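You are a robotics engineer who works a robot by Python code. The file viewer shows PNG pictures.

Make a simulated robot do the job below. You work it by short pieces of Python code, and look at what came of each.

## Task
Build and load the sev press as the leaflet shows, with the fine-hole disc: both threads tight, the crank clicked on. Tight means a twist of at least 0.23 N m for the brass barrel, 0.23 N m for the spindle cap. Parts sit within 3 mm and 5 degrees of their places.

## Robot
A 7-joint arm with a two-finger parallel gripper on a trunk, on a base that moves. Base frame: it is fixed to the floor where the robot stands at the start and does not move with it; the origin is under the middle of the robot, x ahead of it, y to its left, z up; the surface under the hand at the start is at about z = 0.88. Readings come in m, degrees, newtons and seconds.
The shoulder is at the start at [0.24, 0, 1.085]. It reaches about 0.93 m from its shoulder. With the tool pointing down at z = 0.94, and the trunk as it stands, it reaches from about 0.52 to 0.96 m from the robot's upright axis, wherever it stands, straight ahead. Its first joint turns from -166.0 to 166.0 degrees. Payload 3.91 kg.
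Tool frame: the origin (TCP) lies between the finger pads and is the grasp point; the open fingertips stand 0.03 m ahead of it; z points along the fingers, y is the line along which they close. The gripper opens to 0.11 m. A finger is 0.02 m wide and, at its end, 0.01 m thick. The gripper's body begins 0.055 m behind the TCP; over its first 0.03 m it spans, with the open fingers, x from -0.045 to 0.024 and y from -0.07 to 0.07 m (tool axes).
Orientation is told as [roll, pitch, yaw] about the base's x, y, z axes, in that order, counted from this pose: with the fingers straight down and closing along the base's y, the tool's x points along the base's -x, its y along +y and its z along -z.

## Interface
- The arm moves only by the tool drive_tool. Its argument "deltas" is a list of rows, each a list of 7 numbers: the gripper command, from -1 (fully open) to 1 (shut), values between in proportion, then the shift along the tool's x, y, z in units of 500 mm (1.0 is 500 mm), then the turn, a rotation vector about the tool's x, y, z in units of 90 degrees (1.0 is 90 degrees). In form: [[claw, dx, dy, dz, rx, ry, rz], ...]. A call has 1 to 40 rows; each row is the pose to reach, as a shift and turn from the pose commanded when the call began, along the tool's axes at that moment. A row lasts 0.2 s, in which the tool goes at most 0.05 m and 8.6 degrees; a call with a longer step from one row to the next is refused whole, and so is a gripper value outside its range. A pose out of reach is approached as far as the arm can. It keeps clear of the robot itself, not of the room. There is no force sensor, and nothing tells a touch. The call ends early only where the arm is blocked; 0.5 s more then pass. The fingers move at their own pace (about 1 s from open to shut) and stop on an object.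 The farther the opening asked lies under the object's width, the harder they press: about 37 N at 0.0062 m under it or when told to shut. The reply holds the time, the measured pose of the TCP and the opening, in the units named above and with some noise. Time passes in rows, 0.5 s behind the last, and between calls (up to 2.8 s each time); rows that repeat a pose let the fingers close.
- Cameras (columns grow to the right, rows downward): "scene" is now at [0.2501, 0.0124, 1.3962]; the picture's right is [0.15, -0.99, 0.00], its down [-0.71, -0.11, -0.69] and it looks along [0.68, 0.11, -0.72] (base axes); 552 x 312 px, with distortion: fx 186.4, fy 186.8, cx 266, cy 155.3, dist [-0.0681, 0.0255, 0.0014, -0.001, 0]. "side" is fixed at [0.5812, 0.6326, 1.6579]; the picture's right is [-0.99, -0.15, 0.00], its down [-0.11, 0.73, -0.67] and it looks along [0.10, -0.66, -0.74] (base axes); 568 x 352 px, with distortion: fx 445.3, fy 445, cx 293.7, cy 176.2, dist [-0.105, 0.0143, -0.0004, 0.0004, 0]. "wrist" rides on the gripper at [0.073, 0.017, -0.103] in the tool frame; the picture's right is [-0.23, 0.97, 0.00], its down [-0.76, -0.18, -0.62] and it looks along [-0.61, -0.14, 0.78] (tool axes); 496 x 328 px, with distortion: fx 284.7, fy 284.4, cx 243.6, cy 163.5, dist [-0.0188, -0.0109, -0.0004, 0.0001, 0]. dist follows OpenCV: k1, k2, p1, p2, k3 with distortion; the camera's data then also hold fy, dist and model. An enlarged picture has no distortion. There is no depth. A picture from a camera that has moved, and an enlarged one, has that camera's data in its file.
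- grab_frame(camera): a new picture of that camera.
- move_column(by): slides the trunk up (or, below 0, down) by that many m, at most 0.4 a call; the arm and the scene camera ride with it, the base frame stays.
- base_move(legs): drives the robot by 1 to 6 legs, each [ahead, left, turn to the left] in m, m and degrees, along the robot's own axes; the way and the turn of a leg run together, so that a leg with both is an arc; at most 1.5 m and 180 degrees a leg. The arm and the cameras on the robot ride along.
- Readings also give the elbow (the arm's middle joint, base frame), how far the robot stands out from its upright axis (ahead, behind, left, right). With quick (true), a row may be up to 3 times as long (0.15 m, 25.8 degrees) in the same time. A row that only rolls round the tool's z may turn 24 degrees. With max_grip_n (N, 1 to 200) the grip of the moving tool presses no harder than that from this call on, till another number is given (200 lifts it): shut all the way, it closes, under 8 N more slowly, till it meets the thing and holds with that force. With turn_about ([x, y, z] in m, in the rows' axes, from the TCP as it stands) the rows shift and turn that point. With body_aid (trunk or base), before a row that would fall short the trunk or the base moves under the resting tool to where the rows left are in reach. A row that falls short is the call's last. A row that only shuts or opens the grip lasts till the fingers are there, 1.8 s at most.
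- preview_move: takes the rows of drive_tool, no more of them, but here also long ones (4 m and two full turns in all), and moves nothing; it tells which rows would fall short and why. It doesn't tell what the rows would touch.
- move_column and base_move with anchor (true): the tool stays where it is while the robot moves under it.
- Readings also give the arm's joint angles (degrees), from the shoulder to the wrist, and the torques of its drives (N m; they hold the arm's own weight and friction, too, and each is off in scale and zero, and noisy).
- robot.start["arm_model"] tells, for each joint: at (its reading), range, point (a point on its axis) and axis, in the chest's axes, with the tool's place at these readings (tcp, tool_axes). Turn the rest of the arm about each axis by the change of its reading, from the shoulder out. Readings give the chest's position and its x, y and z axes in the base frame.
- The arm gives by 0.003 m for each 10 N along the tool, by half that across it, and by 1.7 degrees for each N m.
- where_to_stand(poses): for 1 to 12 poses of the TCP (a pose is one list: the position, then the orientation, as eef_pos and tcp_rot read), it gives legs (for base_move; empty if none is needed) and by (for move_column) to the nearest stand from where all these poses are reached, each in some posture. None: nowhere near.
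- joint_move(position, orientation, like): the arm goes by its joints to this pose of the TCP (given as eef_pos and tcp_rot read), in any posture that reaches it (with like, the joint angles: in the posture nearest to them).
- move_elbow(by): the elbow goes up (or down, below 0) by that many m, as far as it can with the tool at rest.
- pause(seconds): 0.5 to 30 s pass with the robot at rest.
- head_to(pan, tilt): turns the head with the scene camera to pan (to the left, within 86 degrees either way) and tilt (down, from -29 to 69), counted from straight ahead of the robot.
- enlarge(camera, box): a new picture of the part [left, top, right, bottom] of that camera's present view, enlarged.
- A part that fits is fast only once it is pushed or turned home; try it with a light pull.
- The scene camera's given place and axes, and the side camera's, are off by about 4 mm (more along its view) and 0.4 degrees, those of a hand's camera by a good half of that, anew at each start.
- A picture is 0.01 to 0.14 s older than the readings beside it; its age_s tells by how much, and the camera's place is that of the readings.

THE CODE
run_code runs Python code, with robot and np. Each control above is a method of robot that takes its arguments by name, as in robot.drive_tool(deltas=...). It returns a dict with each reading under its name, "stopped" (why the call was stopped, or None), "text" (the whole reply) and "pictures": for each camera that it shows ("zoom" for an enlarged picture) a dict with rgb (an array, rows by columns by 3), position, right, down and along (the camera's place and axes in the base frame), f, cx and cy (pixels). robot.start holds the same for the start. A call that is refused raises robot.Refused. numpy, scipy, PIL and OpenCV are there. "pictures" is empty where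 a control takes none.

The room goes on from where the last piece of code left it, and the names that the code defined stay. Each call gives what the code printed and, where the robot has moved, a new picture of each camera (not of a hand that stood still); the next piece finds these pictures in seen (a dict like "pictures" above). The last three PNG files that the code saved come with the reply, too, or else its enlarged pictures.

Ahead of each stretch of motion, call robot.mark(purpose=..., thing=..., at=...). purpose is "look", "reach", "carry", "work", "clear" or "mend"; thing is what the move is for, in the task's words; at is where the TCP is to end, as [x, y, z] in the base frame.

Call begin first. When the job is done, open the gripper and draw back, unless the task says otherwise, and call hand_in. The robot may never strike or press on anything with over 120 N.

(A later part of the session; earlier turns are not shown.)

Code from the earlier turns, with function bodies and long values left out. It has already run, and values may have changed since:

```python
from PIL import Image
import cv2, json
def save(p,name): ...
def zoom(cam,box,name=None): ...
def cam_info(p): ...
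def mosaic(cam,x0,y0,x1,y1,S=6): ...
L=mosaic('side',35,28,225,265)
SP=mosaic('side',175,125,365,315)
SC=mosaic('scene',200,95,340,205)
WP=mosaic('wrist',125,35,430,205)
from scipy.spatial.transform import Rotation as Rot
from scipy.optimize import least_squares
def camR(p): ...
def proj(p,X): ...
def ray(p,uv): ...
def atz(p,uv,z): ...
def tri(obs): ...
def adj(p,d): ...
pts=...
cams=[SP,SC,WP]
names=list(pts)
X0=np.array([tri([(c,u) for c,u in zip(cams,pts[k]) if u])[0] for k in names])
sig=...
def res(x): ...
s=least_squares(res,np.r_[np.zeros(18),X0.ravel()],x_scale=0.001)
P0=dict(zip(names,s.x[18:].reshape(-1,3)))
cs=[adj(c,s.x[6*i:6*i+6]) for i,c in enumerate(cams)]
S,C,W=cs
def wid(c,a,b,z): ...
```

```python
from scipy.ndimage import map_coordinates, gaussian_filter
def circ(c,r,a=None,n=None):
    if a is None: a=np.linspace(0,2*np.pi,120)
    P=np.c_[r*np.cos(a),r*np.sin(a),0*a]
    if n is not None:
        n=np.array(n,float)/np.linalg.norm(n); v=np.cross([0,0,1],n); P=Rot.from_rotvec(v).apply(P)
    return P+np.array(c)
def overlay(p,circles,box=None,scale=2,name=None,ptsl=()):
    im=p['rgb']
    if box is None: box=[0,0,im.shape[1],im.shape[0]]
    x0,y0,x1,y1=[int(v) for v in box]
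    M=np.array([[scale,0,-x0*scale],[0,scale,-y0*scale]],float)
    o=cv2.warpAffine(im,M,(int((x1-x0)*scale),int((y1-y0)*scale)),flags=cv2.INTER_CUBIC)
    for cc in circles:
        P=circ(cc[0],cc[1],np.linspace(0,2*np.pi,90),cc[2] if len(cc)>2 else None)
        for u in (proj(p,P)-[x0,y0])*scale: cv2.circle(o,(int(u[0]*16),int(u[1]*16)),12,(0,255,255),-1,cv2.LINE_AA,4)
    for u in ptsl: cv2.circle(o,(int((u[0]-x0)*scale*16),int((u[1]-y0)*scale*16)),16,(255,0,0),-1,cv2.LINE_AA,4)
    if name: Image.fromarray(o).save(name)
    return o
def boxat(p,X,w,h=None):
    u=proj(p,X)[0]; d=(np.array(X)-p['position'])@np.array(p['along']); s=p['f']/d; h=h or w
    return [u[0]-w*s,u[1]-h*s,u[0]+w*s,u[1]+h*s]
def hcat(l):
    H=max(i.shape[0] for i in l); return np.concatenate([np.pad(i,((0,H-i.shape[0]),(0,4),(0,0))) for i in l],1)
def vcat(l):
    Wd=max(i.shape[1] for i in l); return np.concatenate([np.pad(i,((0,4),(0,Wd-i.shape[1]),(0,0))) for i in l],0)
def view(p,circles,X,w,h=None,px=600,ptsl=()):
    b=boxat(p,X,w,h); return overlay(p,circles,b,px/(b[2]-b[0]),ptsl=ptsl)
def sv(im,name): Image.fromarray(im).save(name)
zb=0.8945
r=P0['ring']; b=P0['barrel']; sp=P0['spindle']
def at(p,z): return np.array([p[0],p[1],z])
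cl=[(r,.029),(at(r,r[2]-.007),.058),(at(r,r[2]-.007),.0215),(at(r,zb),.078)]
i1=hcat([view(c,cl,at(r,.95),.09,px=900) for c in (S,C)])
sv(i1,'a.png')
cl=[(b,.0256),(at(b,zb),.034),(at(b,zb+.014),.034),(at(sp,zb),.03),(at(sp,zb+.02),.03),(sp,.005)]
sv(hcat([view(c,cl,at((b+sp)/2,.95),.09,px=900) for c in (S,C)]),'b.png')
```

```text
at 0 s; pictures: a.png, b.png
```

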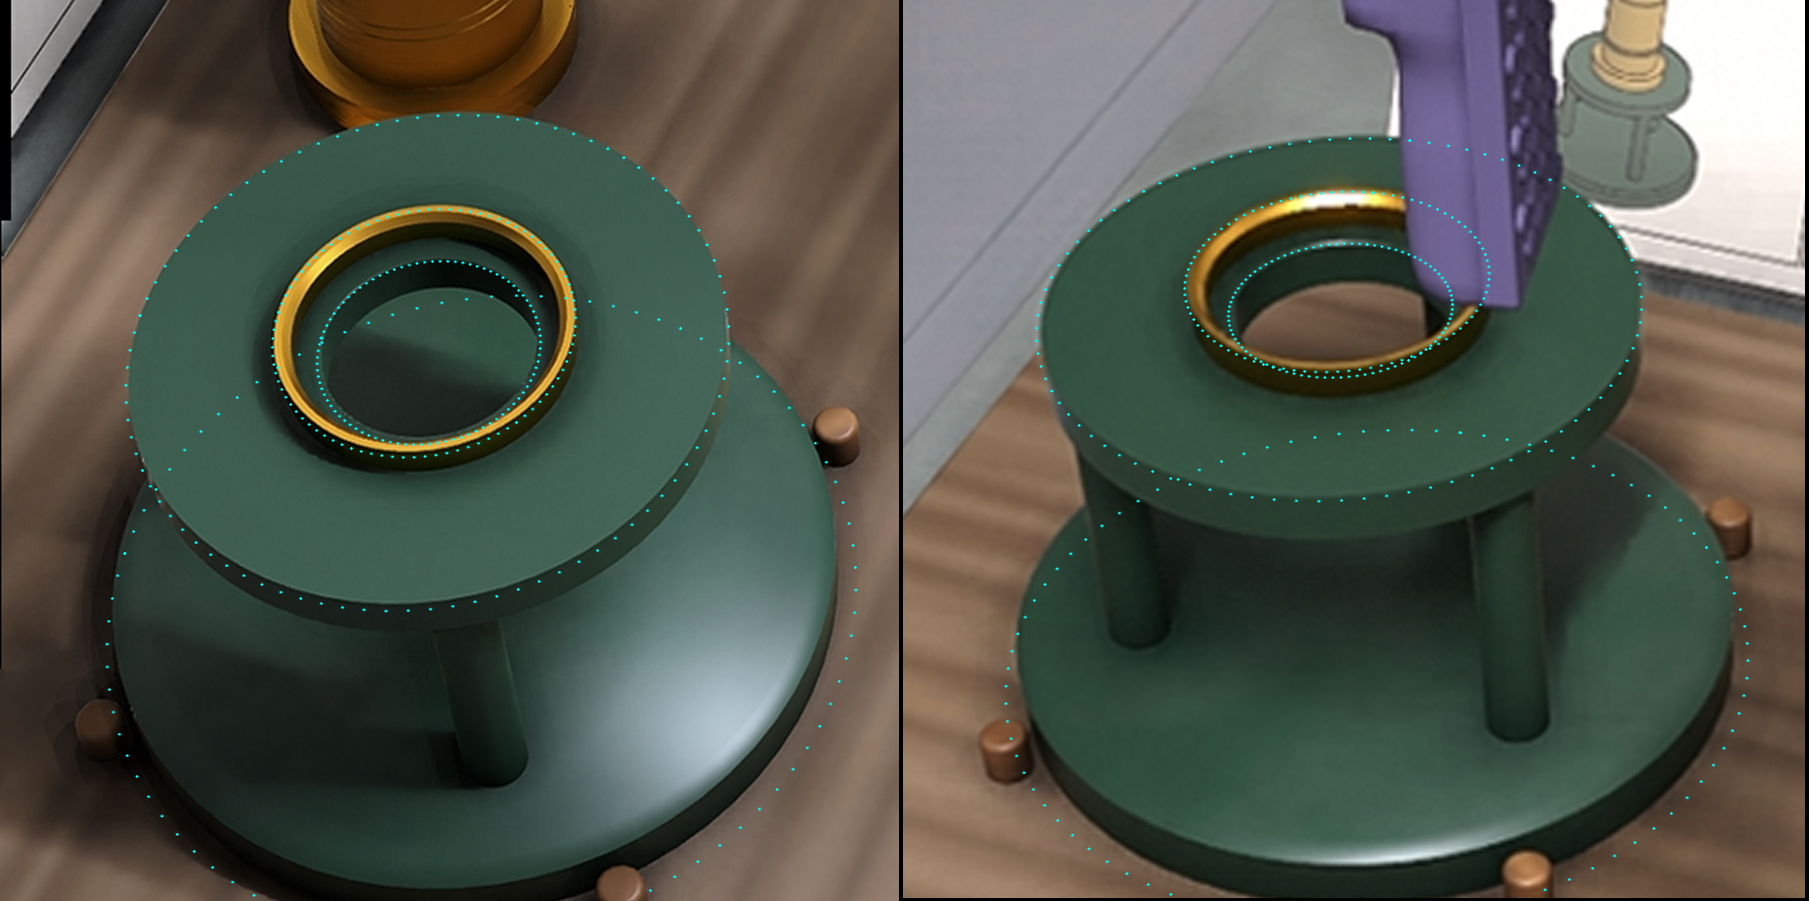

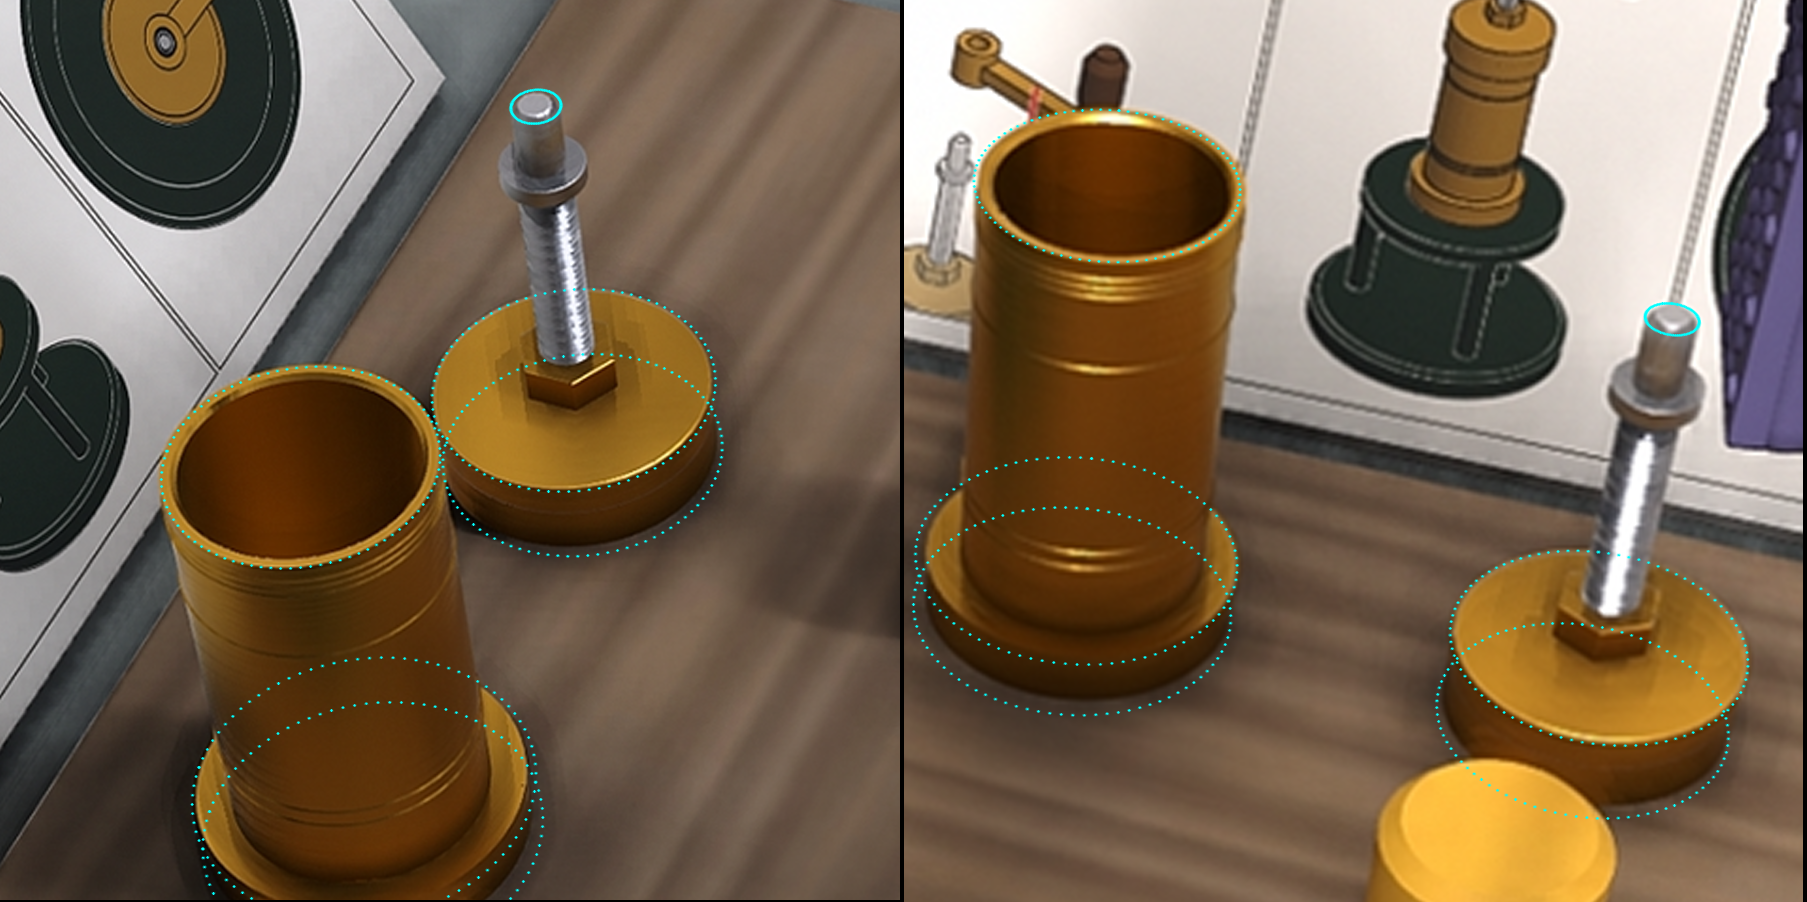

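```python
def edges(p,c,r,a0=0,a1=360,srch=3.0,n=60,sg=1.0,pol=0,nrm=None,chan=None,minq=0.25):
    """edge points near projected circle; angles measured from the direction toward the camera"""
    c=np.array(c,float); d=p['position']-c; ac=np.arctan2(d[1],d[0])
    a=ac+np.radians(np.linspace(a0,a1,n,endpoint=(a1-a0)<360))
    U=proj(p,circ(c,r,a,nrm)); T=proj(p,circ(c,r,a+1e-3,nrm))-U; T/=np.linalg.norm(T,axis=1)[:,None]
    N=np.c_[T[:,1],-T[:,0]]; N*=np.sign(((U-proj(p,c))*N).sum(1))[:,None]
    key='_g%g'%sg
    if key not in p: p[key]=gaussian_filter(p['rgb'].astype(np.float32),(sg,sg,0))
    G=p[key]; t=np.arange(-srch-1,srch+1.01,0.25); out=[];q=[]
    Hh,Ww=G.shape[:2]
    for u,nn,tt in zip(U,N,T):
        if not(3<u[0]<Ww-3 and 3<u[1]<Hh-3): continue
        pr=0
        for o in(-1.5,0,1.5):
            xy=u+t[:,None]*nn+o*tt
            pr=pr+np.stack([map_coordinates(G[:,:,k],[xy[:,1],xy[:,0]],order=1,mode='nearest') for k in range(3)],1)
        g=pr[4:]-pr[:-4]; tc=t[2:-2]
        if chan is not None: m=g@np.array(chan)*pol
        elif pol: m=g.sum(1)*pol
        else: m=np.linalg.norm(g,axis=1)
        i=np.argmax(m)
        if i<=1 or i>=len(m)-2: continue
        lo=i;hi=i
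        while lo>0 and m[lo-1]>.6*m[i]: lo-=1
        while hi<len(m)-1 and m[hi+1]>.6*m[i]: hi+=1
        w=m[lo:hi+1]-.6*m[i]
        if m[i]<=0: continue
        out.append(u+nn*(tc[lo:hi+1]*w).sum()/w.sum()); q.append(m[i])
    out=np.array(out).reshape(-1,2);q=np.array(q)
    return out[q>minq*np.median(q)] if len(q) else out
def cres(p,U,c,r,nrm=None):
    """pixel distance of points U from the projected circle"""
    R=camR(p); D=np.c_[(U[:,0]-p['cx'])/p['f'],(U[:,1]-p['cy'])/p['f'],np.ones(len(U))]@R.T
    n=np.array([0,0,1.]) if nrm is None else np.array(nrm)/np.linalg.norm(nrm)
    c=np.array(c)
    X=p['position']+D*(((c-p['position'])@n)/(D@n))[:,None]
    v=X-c; v/=np.linalg.norm(v,axis=1)[:,None]
    Q=c+r*v; u0=proj(p,Q); T=proj(p,Q+1e-4*np.cross(n,v))-u0; T/=np.linalg.norm(T,axis=1)[:,None]
    return (U-u0)[:,0]*T[:,1]-(U-u0)[:,1]*T[:,0]
zb=0.8985
f=P0['fine'];pi=P0['piston'];do=P0['dough'];hb=P0['hub']
rows=[]
for cl,X,w in [([(f,.025),(at(f,f[2]-.003),.025)],f,.04),([(pi,.006),(at(pi,zb+.007),.022),(at(pi,zb),.022)],at(pi,.91),.03),([(do,.017),(at(do,do[2]-.004),.0203),(at(do,zb),.0203)],at(do,.935),.045),([(hb,.011),(hb,.0055),(at(hb,zb),.011)],at(hb,.905),.022)]:
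    rows.append(hcat([view(c,cl,X,w,px=500) for c in (S,C,W)]))
sv(vcat(rows[:2]),'a.png');sv(vcat(rows[2:]),'b.png')
```

```text
at 0 s; pictures: a.png, b.png
```

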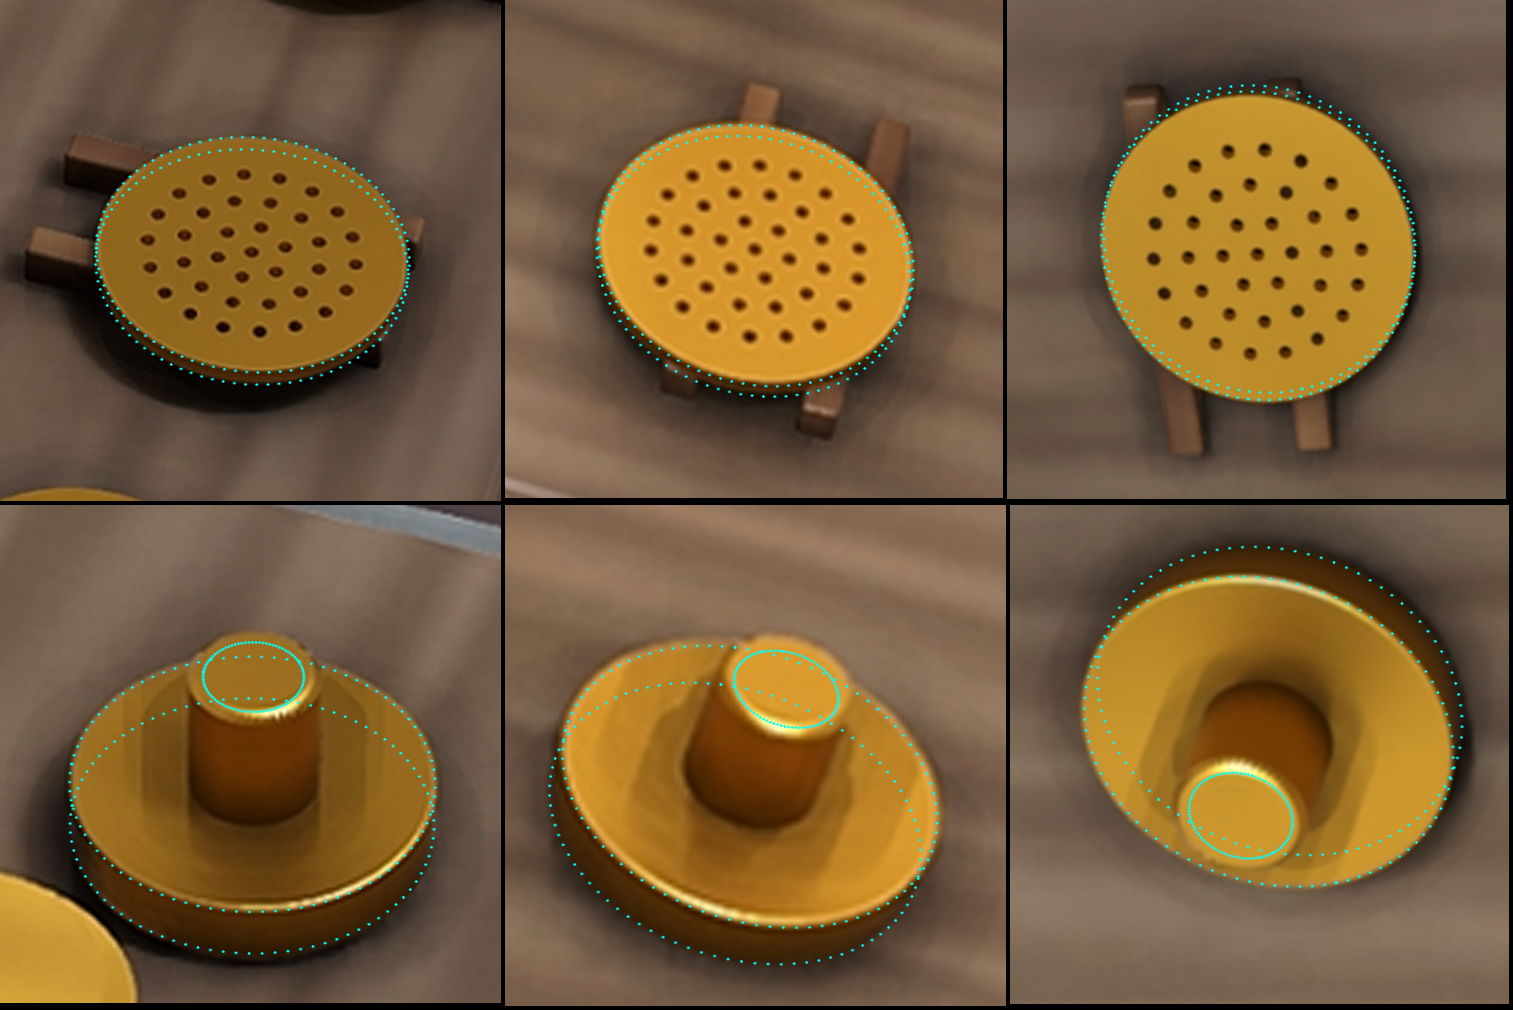

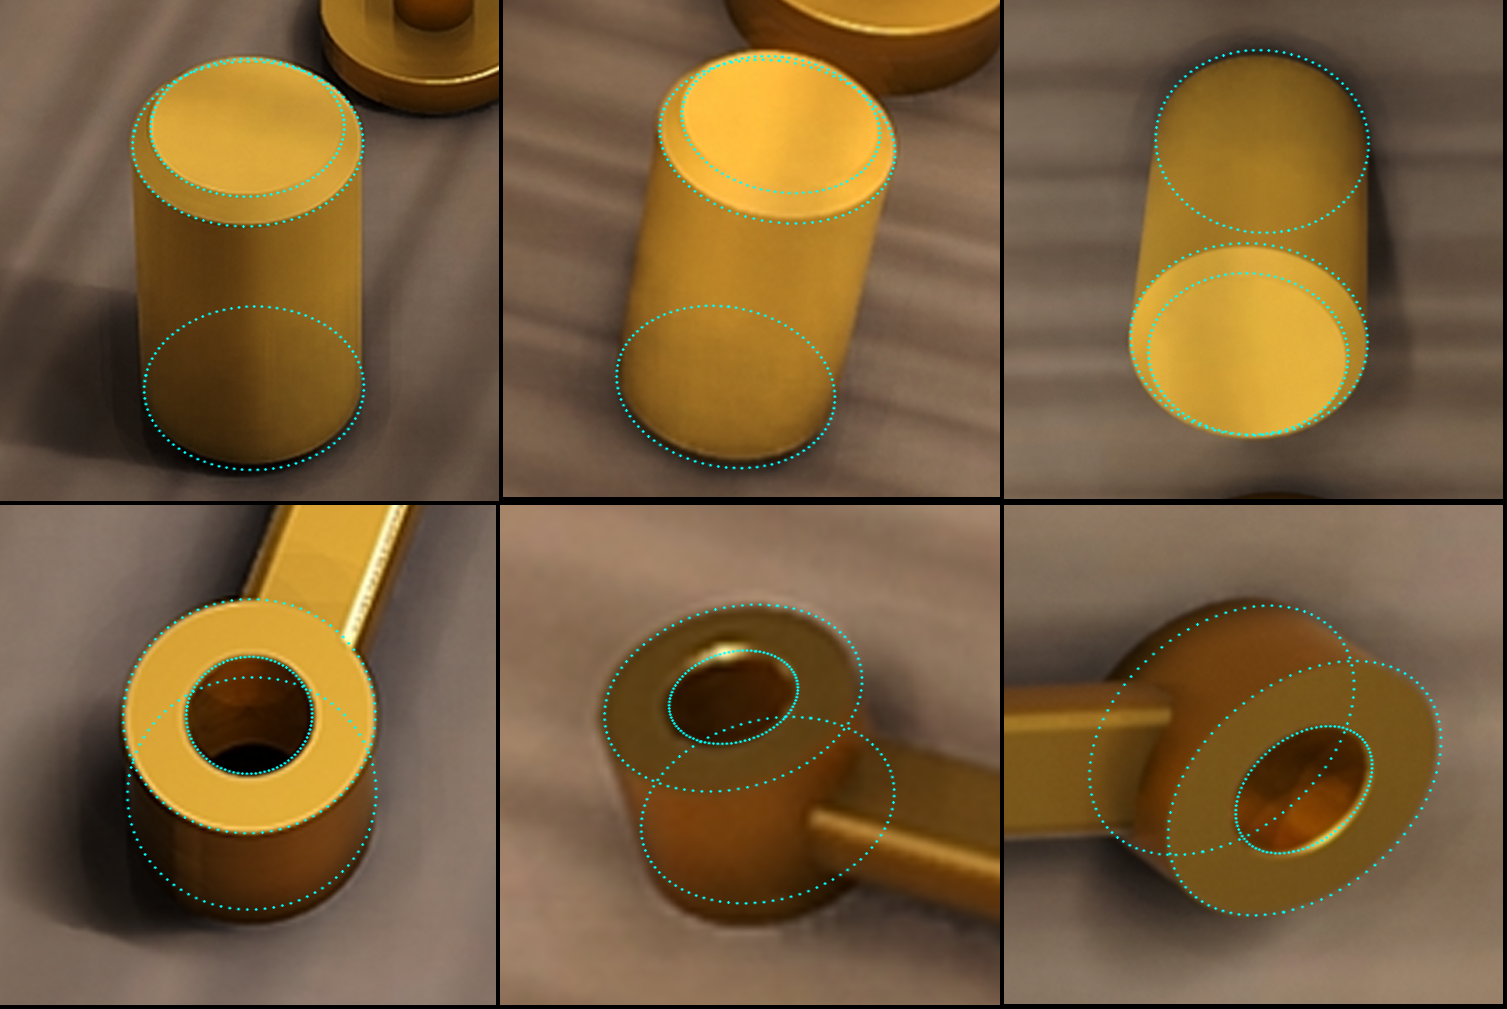

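```python
R0=np.diag([-1.,1,-1])
def Rrpy(rpy): return Rot.from_euler('xyz',rpy,degrees=True).as_matrix()@R0
st=robot.start
tp=np.array(st['eef_pos']);tR=Rrpy(st['tcp_rot'])
SF=mosaic('side',350,40,420,130); CF=mosaic('scene',225,70,340,135); WF=mosaic('wrist',10,60,480,260)
def fing(op,tp,tR):
    P=[]
    for sgn in(-1,1):
        for x in(-.01,.01):
            for z in np.linspace(0,.03,7): P.append([x,sgn*op/2,z])
            P.append([x,sgn*(op/2+.01),.03])
    return tp+np.array(P)@tR.T
F=fing(.11,tp,tR)
for i,(p,n,sc) in enumerate([(SF,'a.png',1.6),(CF,'b.png',1.8),(WF,'c.png',.6)]):
    q=adj(p,s.x[6*i:6*i+6]); overlay(q,[],None,sc,n,proj(q,F))
```

```text
at 0 s; pictures: a.png, b.png, c.png
```

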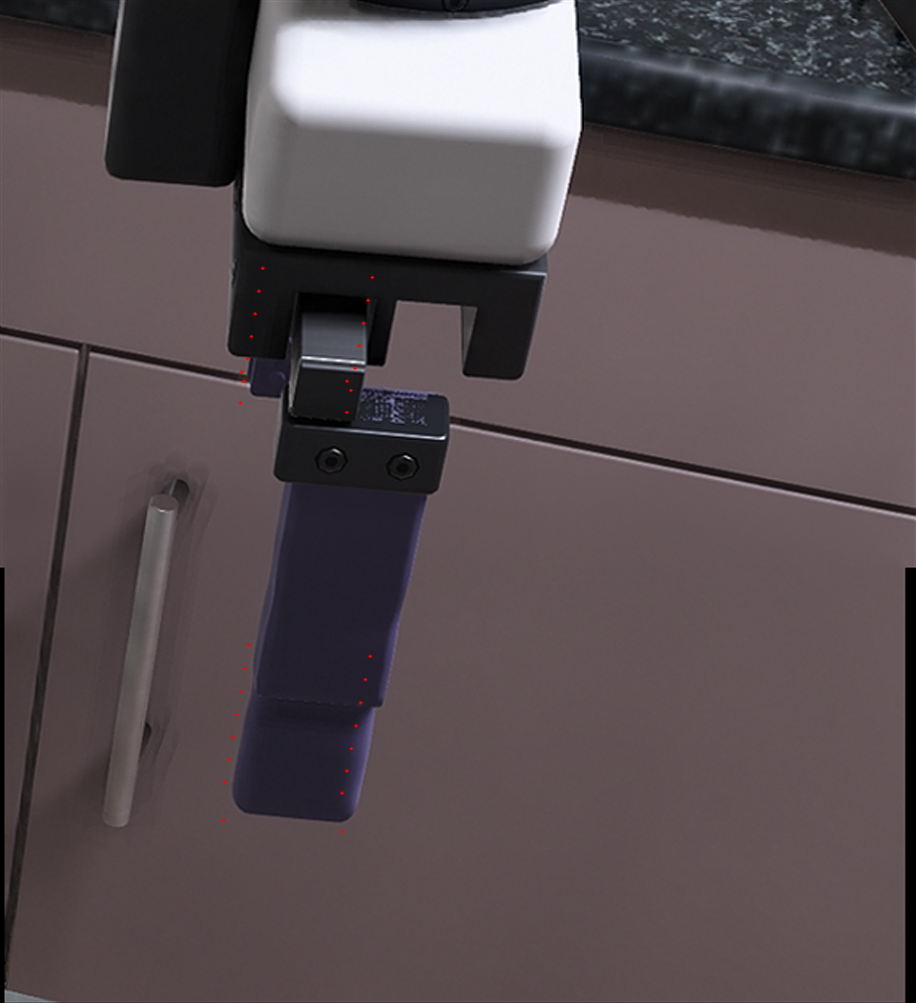

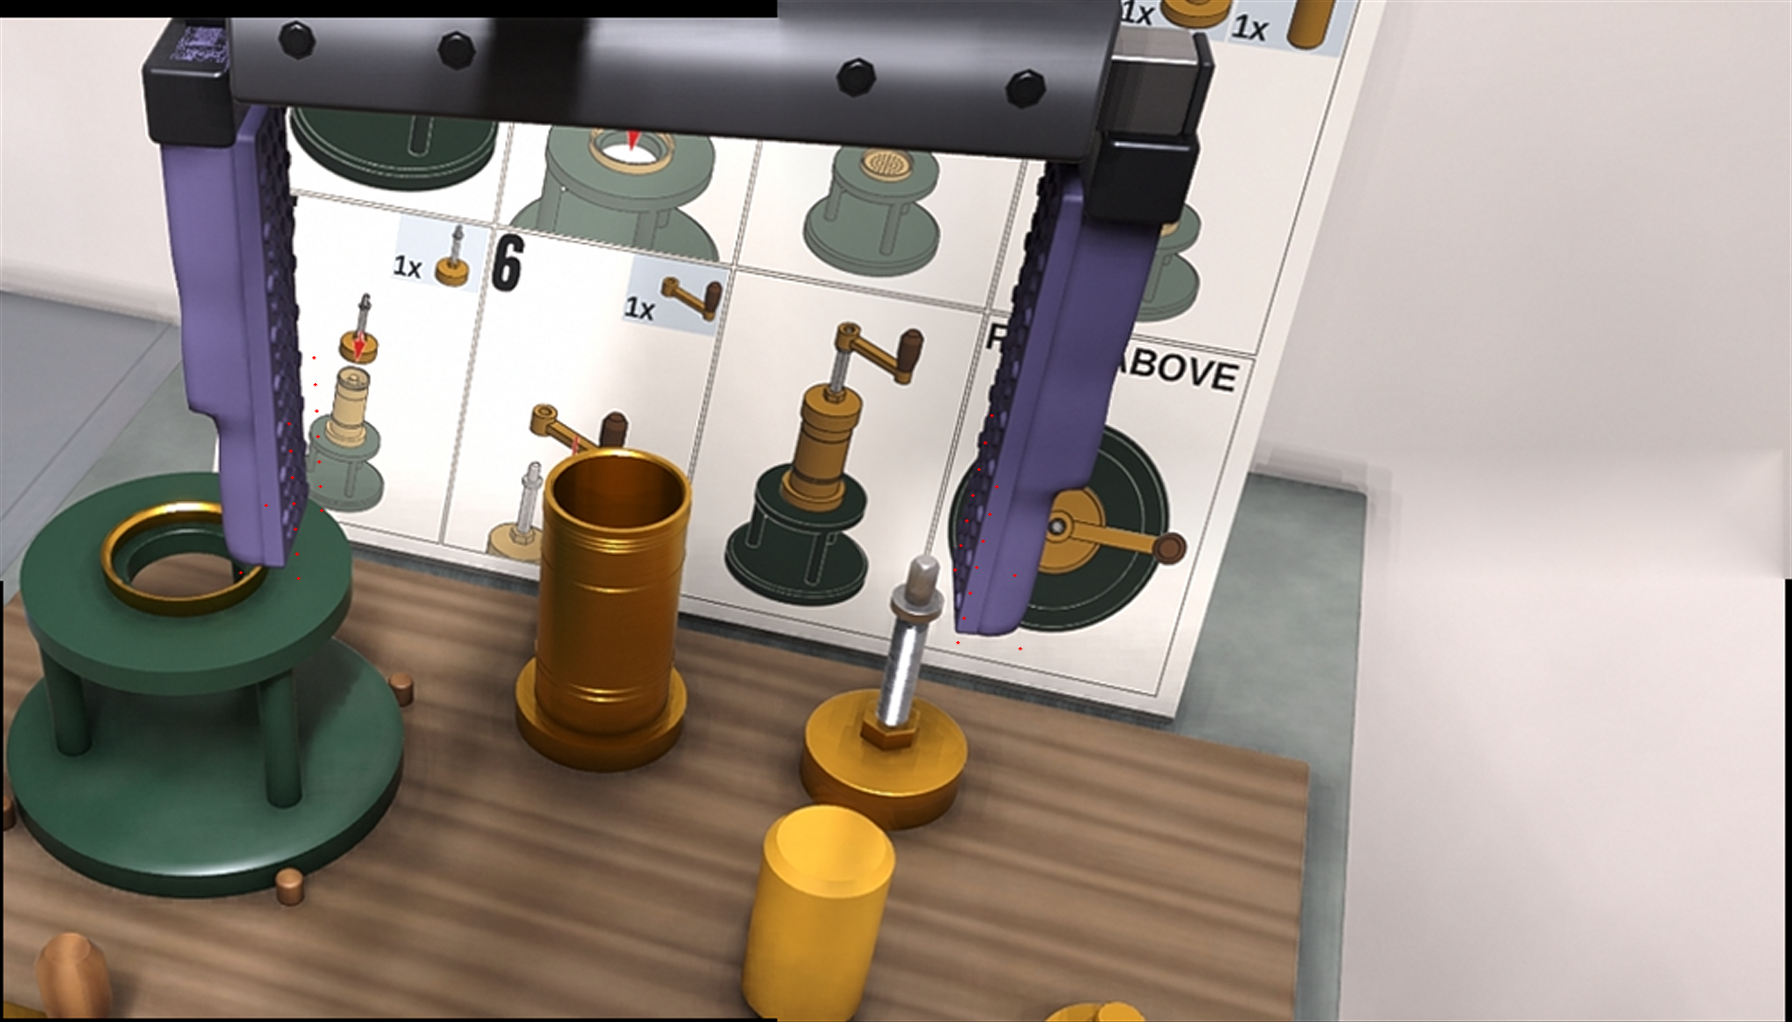

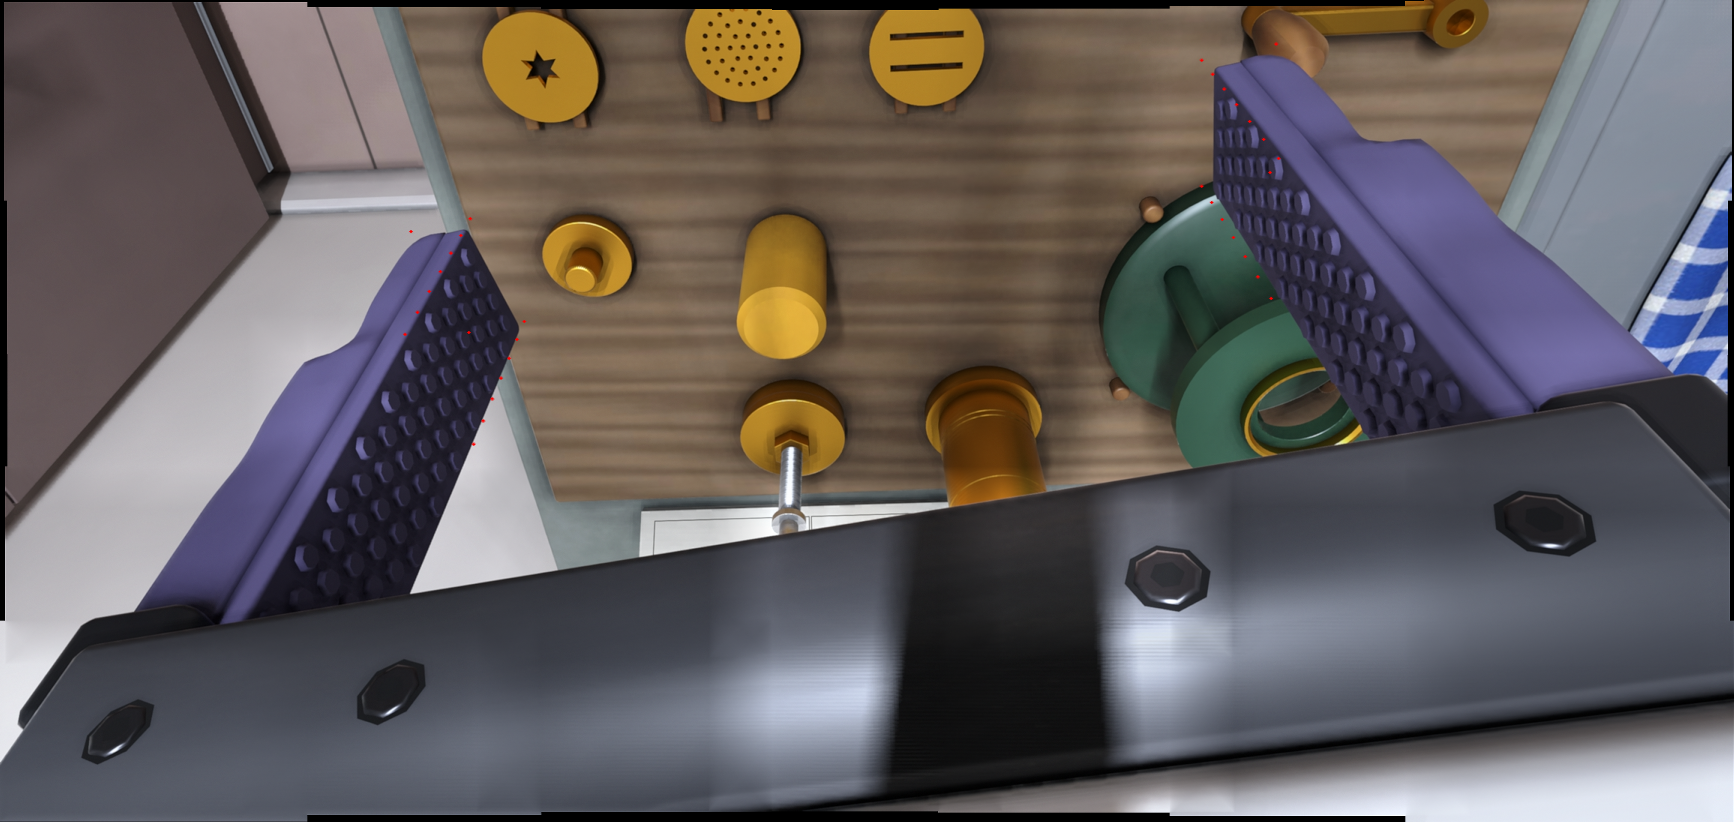

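```python
for i in range(4):
    r=robot.grab_frame(camera='wrist'); print({k:v for k,v in r.items() if k not in('pictures','text')}, r['pictures']['wrist']['position'])
print(r['text'])
cmd={'p':tp.copy(),'R':tR.copy(),'op':0.11}
def Ryaw(y,roll=0,pitch=0): return Rrpy([roll,pitch,y])
def row(p,R,op,base=None):
    b=base or cmd
    return [float(np.clip(1-2*op/0.11,-1,1))]+list(b['R'].T@(np.array(p)-b['p'])/0.5)+list(Rot.from_matrix(b['R'].T@R).as_rotvec()/(np.pi/2))
tests=[([.596,-.032,.932],0),([.596,-.032,1.06],0),([.788,.186,1.03],0),([.835,.041,1.01],45),([.788,.186,1.12],45),([.788,.186,1.22],45),([.652,.265,.93],90)]
print(robot.preview_move(deltas=[row(p,Ryaw(y),.11) for p,y in tests])['text'])
print(robot.where_to_stand(poses=[list(p)+[0,0,y] for p,y in tests])['text'])
```

```text
{'stopped': None, 'taken': ''} [0.4515 0.0404 1.3272]
{'stopped': None, 'taken': ''} [0.4515 0.0404 1.3272]
{'stopped': None, 'taken': ''} [0.4515 0.0404 1.3272]
{'stopped': None, 'taken': ''} [0.4515 0.0404 1.3272]
taken
would fall short: row 4, 5, 6, 7 (row 4: joint 7 at its end (1 is at the shoulder); short by 0.023 m and 7.0 degrees; another posture of the arm reaches the last pose; with body_aid the robot looks for a place from which the rows are in reach)
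legs: [[0.075, 0.075, 0.0]]
by: 0.0
at 0 s; pictures: scene, wrist, side
```

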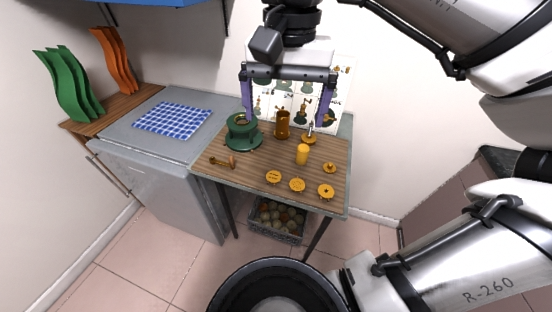

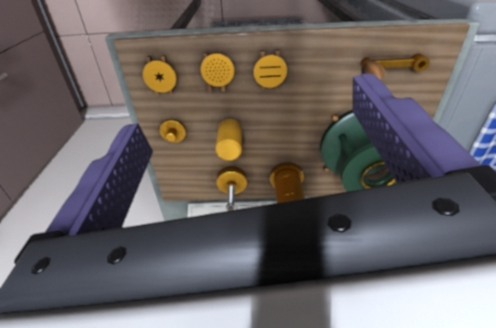

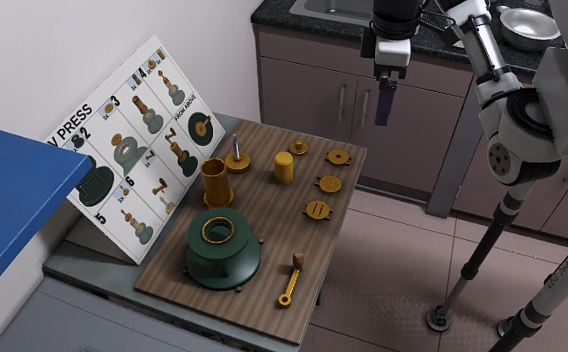

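```python
am=robot.start['arm_model']
A_at=np.array(am['at']);A_pt=np.array(am['point']);A_ax=np.array(am['axis']);A_ax/=np.linalg.norm(A_ax,axis=1)[:,None];A_rg=np.array(am['range'])
def fk(q,chest=np.array([0.1397,0.0004,1.0845]),full=False):
    R=np.eye(3);t=np.zeros(3);Ps=[];Ax=[]
    for i in range(7):
        Ps.append(R@A_pt[i]+t+chest);Ax.append(R@A_ax[i])
        Ri=Rot.from_rotvec(A_ax[i]*np.radians(q[i]-A_at[i])).as_matrix()
        t=R@(A_pt[i]-Ri@A_pt[i])+t;R=R@Ri
    p=R@np.array(am['tcp'])+t+chest;Rt=R@np.array(am['tool_axes']).T
    return (p,Rt,np.array(Ps),np.array(Ax)) if full else (p,Rt)
def ik(p,R,q0,chest=np.array([0.1397,0.0004,1.0845]),free7=True):
    lo=A_rg[:,0].copy();hi=A_rg[:,1].copy()
    if free7: lo[6]=-720;hi[6]=720
    def f(q):
        a,b=fk(q,chest); return np.r_[(a-p)*1000,Rot.from_matrix(b@R.T).as_rotvec()*300,(q-q0)*0.01]
    s_=least_squares(f,np.clip(q0,lo+.01,hi-.01),bounds=(lo,hi)); return s_.x,np.linalg.norm(s_.fun[:6])
q=A_at.copy()
for p,y in [([.596,-.032,.932],0),([.788,.186,1.03],0),([.835,.041,1.01],0),([.788,.186,1.12],0),([.788,.186,1.18],0),([.788,.186,1.24],0),([.652,.265,.93],0)]:
    q,e=ik(np.array(p),Ryaw(y),q); print(p,q.round(0),round(e,2),fk(q,full=True)[2][3])
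def pv(l): print(robot.preview_move(deltas=[row(p,Ryaw(y),.11) for p,y in l])['text'])
pre=[([.596,-.032,.932],0),([.596,-.032,1.06],0),([.788,.186,1.03],0)]
for y in (10,20,30): pv(pre+[([.835,.041,1.01],y),([.788,.186,1.12],y)])
for z in (1.12,1.18,1.22,1.26): pv(pre+[([.788,.186,z],y) for y in (0,-90,-180,-270,-290)])
print('shelf',tri([(adj(L,s.x[:6]),(346,768)),(adj(SC,s.x[6:12]),(-150,-560))]))
```

```text
[0.596, -0.032, 0.932] [  71.   96.  -83.  131.  -81.   91. -120.] 0.0 [ 0.3874 -0.3274  1.1247]
[0.788, 0.186, 1.03] [  22.  104.  -84.   80.  -77.   99. -121.] 0.0 [ 0.5755 -0.1003  1.1738]
[0.835, 0.041, 1.01] [  35.  101.  -84.   76.  -80.   98. -138.] 0.0 [ 0.5485 -0.1727  1.1588]
[0.788, 0.186, 1.12] [  20.  111.  -80.   71.  -73.  105. -124.] 0.0 [ 0.5658 -0.0792  1.2193]
[0.788, 0.186, 1.18] [  16.  116.  -79.   62.  -71.  111. -128.] 0.0 [ 0.5581 -0.0566  1.2466]
[0.788, 0.186, 1.24] [  11.  122.  -83.   50.  -68.  115. -134.] 0.0 [ 0.5427 -0.0231  1.2807]
[0.652, 0.265, 0.93] [ 20. 102. -92. 105. -79.  85. -96.] 0.0 [ 0.582  -0.0891  1.1598]
every row is in reach
every row is in reach
every row is in reach
would fall short: row 7, 8 (row 7: joint 6, 7 at its end (1 is at the shoulder); short by 0.002 m and 40.0 degrees; another posture of the arm reaches the last pose; with body_aid the robot looks for a place from which the rows are in reach)
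would fall short: row 7, 8 (row 7: joint 6, 7 at its end (1 is at the shoulder); short by 0.002 m and 44.0 degrees; another posture of the arm reaches the last pose; with body_aid the robot looks for a place from which the rows are in reach)
would fall short: row 7, 8 (row 7: joint 6, 7 at its end (1 is at the shoulder); short by 0.001 m and 48.0 degrees; another posture of the arm reaches the last pose; with body_aid the robot looks for a place from which the rows are in reach)
would fall short: row 4, 5, 6, 7, 8 (row 4: joint 2, 6 at its end (1 is at the shoulder); short by 0.013 m and 0.0 degrees; the last pose is in reach with the trunk moved by 0.05 m; with body_aid the robot looks for a place from which the rows are in reach)
shelf (array([0.8413, 0.3463, 1.3266]), [np.float64(0.008923873033709699), np.float64(0.008923873033709433)])
at 0 s; pictures: scene, wrist, side
```

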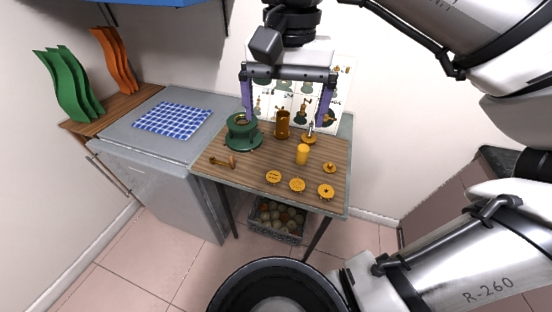

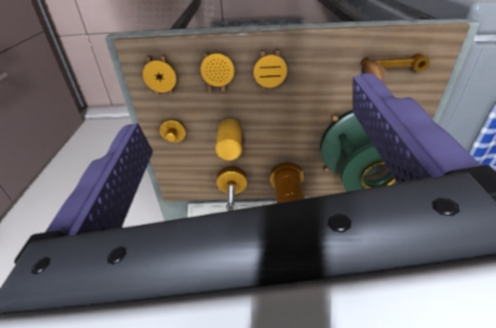

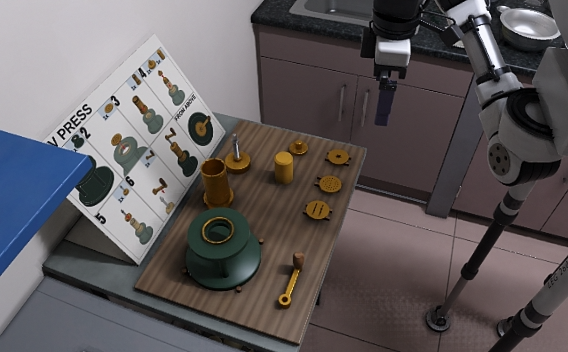

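```python
SH=zoom('scene',[80,0,260,100],'a.png'); print(cam_info(SH))
for z in (1.25,1.3,1.35,1.4,1.45): 
    X=atz(adj(L,s.x[:6]),(376,828),z); print(z,X,proj(adj(SH,s.x[6:12]),X))
```

```text
{'position': array([0.2501, 0.0124, 1.3962]), 'right': array([ 0.1537, -0.9881,  0.    ]), 'down': array([-0.7149, -0.1112, -0.6903]), 'along': array([ 0.6821,  0.1061, -0.7235]), 'f': 546.4, 'cx': 569.6, 'cy': 476.6, 'age_s': 0.051}
1.25 [0.8967 0.2847 1.25  ] [[409.2809  96.2444]]
1.3 [0.8582 0.3269 1.3   ] [[340.4823  40.8079]]
1.35 [0.8198 0.3691 1.35  ] [[254.1043 -28.7936]]
1.4 [0.7814 0.4113 1.4   ] [[ 142.4221 -118.7848]]
1.45 [0.7429 0.4536 1.45  ] [[  -7.5917 -239.6627]]
at 0 s; pictures: a.png
```

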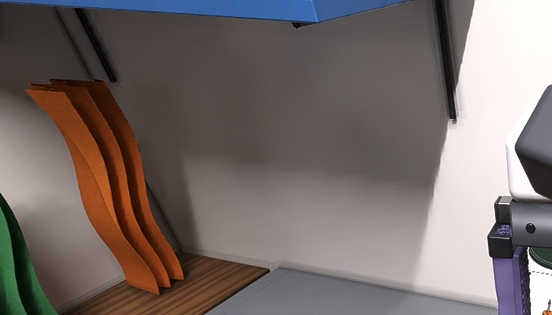

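```python
from scipy.spatial.transform import Slerp
LOG=[]
def show(r):
    print('t',r['clock'],'pos',r['eef_pos'],'rot',r['tcp_rot'],'op',r['opening'],'stopped',r['stopped'])
    print('  q',r['joint angles'],'tq',r['joint torques'],'chest',r['chest position'])
def send(poses,quiet=False,**kw):
    """poses: list of (p,R,op)"""
    r=None
    for i in range(0,len(poses),40):
        ch=poses[i:i+40]
        r=robot.drive_tool(deltas=[row(*x) for x in ch],**kw)
        cmd['p'],cmd['R'],cmd['op']=np.array(ch[-1][0],float),ch[-1][1].copy(),ch[-1][2]
        r['cmd']=dict(cmd); LOG.append(r)
        if r['stopped'] or 'short' in r['text']: print(r['text']); break
    if not quiet: show(r); print('  cmd',cmd['p'],'err mm',(np.array(r['eef_pos'])-cmd['p'])*1000)
    return r
def path(wps,v=0.04,w=8.0,blend=0.03,acc=0.015,vend=0.004):
    """wps: list of (p, rpy or R, op); rounded corners, eased ends. returns rows"""
    P=[cmd['p']]+[np.array(x[0],float) for x in wps]
    Rs=[cmd['R']]+[x[1] if np.shape(x[1])==(3,3) else Rrpy(x[1]) for x in wps]
    O=[cmd['op']]+[x[2] for x in wps]
    n=len(P); ang=[np.degrees(Rot.from_matrix(Rs[i].T@Rs[i+1]).magnitude()) for i in range(n-1)]
    Ls=[max(np.linalg.norm(P[i+1]-P[i]),ang[i]/w*v,1e-5) for i in range(n-1)]
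    Sg=np.r_[0,np.cumsum(Ls)]; sl=Slerp(Sg,Rot.from_matrix(np.array(Rs))); P=np.array(P)
    def lin(s_): return np.array([np.interp(s_,Sg,P[:,k]) for k in range(3)])
    def pos(s_):
        for i in range(1,n-1):
            b_=min(blend,Ls[i-1]*.5,Ls[i]*.5)
            if abs(s_-Sg[i])<b_:
                t=(s_-Sg[i]+b_)/(2*b_); return (1-t)**2*lin(Sg[i]-b_)+2*t*(1-t)*P[i]+t*t*lin(Sg[i]+b_)
        return lin(s_)
    T=Sg[-1]; ss=np.linspace(0,T,2000); mid=(ss[1:]+ss[:-1])/2
    vv=np.minimum(v,np.minimum(np.sqrt(2*acc*mid+vend**2),np.sqrt(2*acc*.6*(T-mid)+vend**2)))
    tt=np.r_[0,np.cumsum(np.diff(ss)/vv)]; N=max(1,int(np.ceil(tt[-1])))
    out=[]
    for s_ in np.interp(np.linspace(0,tt[-1],N+1)[1:],tt,ss):
        s_=min(s_,T); out.append((pos(s_),sl(s_).as_matrix(),float(np.interp(s_,Sg,O))))
    return out
def go(wps,mk=None,grip=None,**kw):
    ps=path(wps,**kw)
    if mk: robot.mark(purpose=mk[0],thing=mk[1],at=[float(a) for a in ps[-1][0]])
    return send(ps,**({'max_grip_n':grip} if grip else {}))
r=go([([0.596,-0.0323,0.972],[0,0,0],0.068)],('reach','fine-hole disc'))
```

```text
t 3.0 pos [0.5962, -0.0329, 0.9733] rot [0.0, -0.2, 0.0] op 0.072 stopped None
  q [71.8, 100.2, -78.3, 129.7, -74.8, 92.2, -120.8] tq [-0.53, 11.76, 7.77, -2.33, 0.18, 0.0, 0.23] chest [0.1401, -0.0, 1.0839]
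  cmd [ 0.596  -0.0323  0.972 ] err mm [ 0.2 -0.6  1.3]
at 3 s; pictures: scene, wrist, side
```

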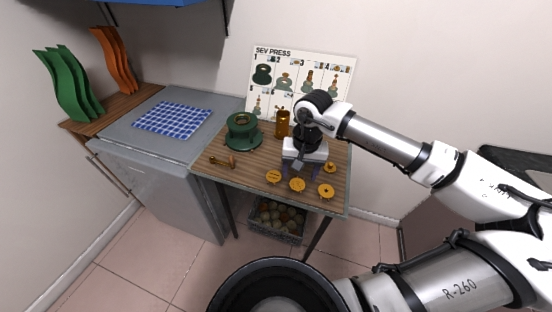

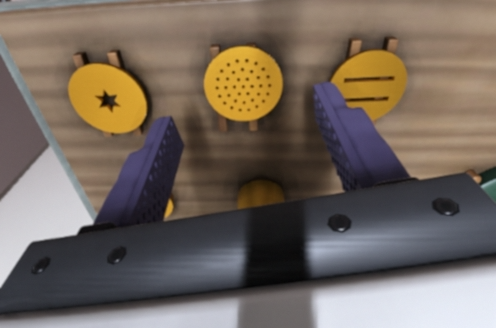

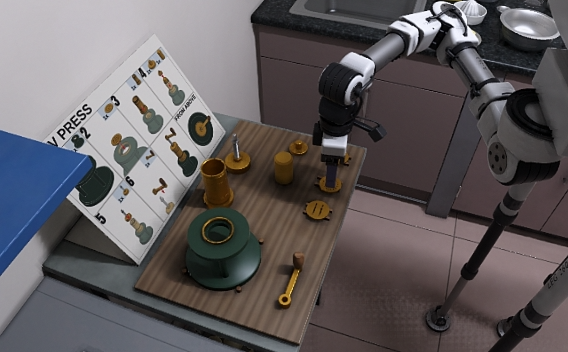

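```python
print(r['pictures'].keys()); 
for k in r['pictures']: print(k,cam_info(r['pictures'][k]))
for k in seen: print(k,cam_info(seen[k]))
W1=mosaic('wrist',55,25,420,215); S1=mosaic('side',295,120,365,225); C1=mosaic('scene',260,130,340,205)
print(cam_info(W1));print(cam_info(C1))
save(W1,'a.png'); overlay(S1,[],None,1.3,'b.png'); overlay(C1,[],None,2,'c.png')
```

```text
dict_keys([])
scene {'position': array([0.2501, 0.0124, 1.3947]), 'right': array([ 0.1537, -0.9881,  0.    ]), 'down': array([-0.7149, -0.1112, -0.6903]), 'along': array([ 0.6821,  0.1061, -0.7235]), 'f': 186.4, 'cx': 266.0, 'cy': 155.3, 'fy': 186.8, 'dist': array([-0.0681,  0.0255,  0.0014, -0.001 ,  0.    ]), 'model': 'radial', 'age_s': 0.045}
wrist {'position': array([ 0.5229, -0.016 ,  1.0779]), 'right': array([0.2253, 0.9743, 0.0019]), 'down': array([ 0.7598, -0.1769,  0.6257]), 'along': array([ 0.6099, -0.1395, -0.7801]), 'f': 284.7, 'cx': 243.6, 'cy': 163.5, 'fy': 284.4, 'dist': array([-0.0188, -0.0109, -0.0004,  0.0001,  0.    ]), 'model': 'radial', 'age_s': 0.044}
side {'position': array([0.5812, 0.6326, 1.6579]), 'right': array([-0.9893, -0.1458,  0.    ]), 'down': array([-0.1083,  0.7349, -0.6695]), 'along': array([ 0.0976, -0.6623, -0.7428]), 'f': 445.3, 'cx': 293.7, 'cy': 176.2, 'fy': 445.0, 'dist': array([-0.105 ,  0.0143, -0.0004,  0.0004,  0.    ]), 'model': 'radial', 'age_s': 0.115}
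{'position': array([ 0.5229, -0.016 ,  1.0779]), 'right': array([0.2253, 0.9743, 0.0019]), 'down': array([ 0.7598, -0.1769,  0.6257]), 'along': array([ 0.6099, -0.1395, -0.7801]), 'f': np.float64(1660.8066666666666), 'cx': np.float64(1124.564198702152), 'cy': np.float64(829.159128064261), 'age_s': 0.044}
{'position': array([0.2501, 0.0124, 1.3947]), 'right': array([ 0.1537, -0.9881,  0.    ]), 'down': array([-0.7149, -0.1112, -0.6903]), 'along': array([ 0.6821,  0.1061, -0.7235]), 'f': np.float64(1071.8249999999998), 'cx': np.float64(34.66027678816113), 'cy': np.float64(157.92837805576775), 'age_s': 0.045}
at 3 s; pictures: b.png, c.png
```

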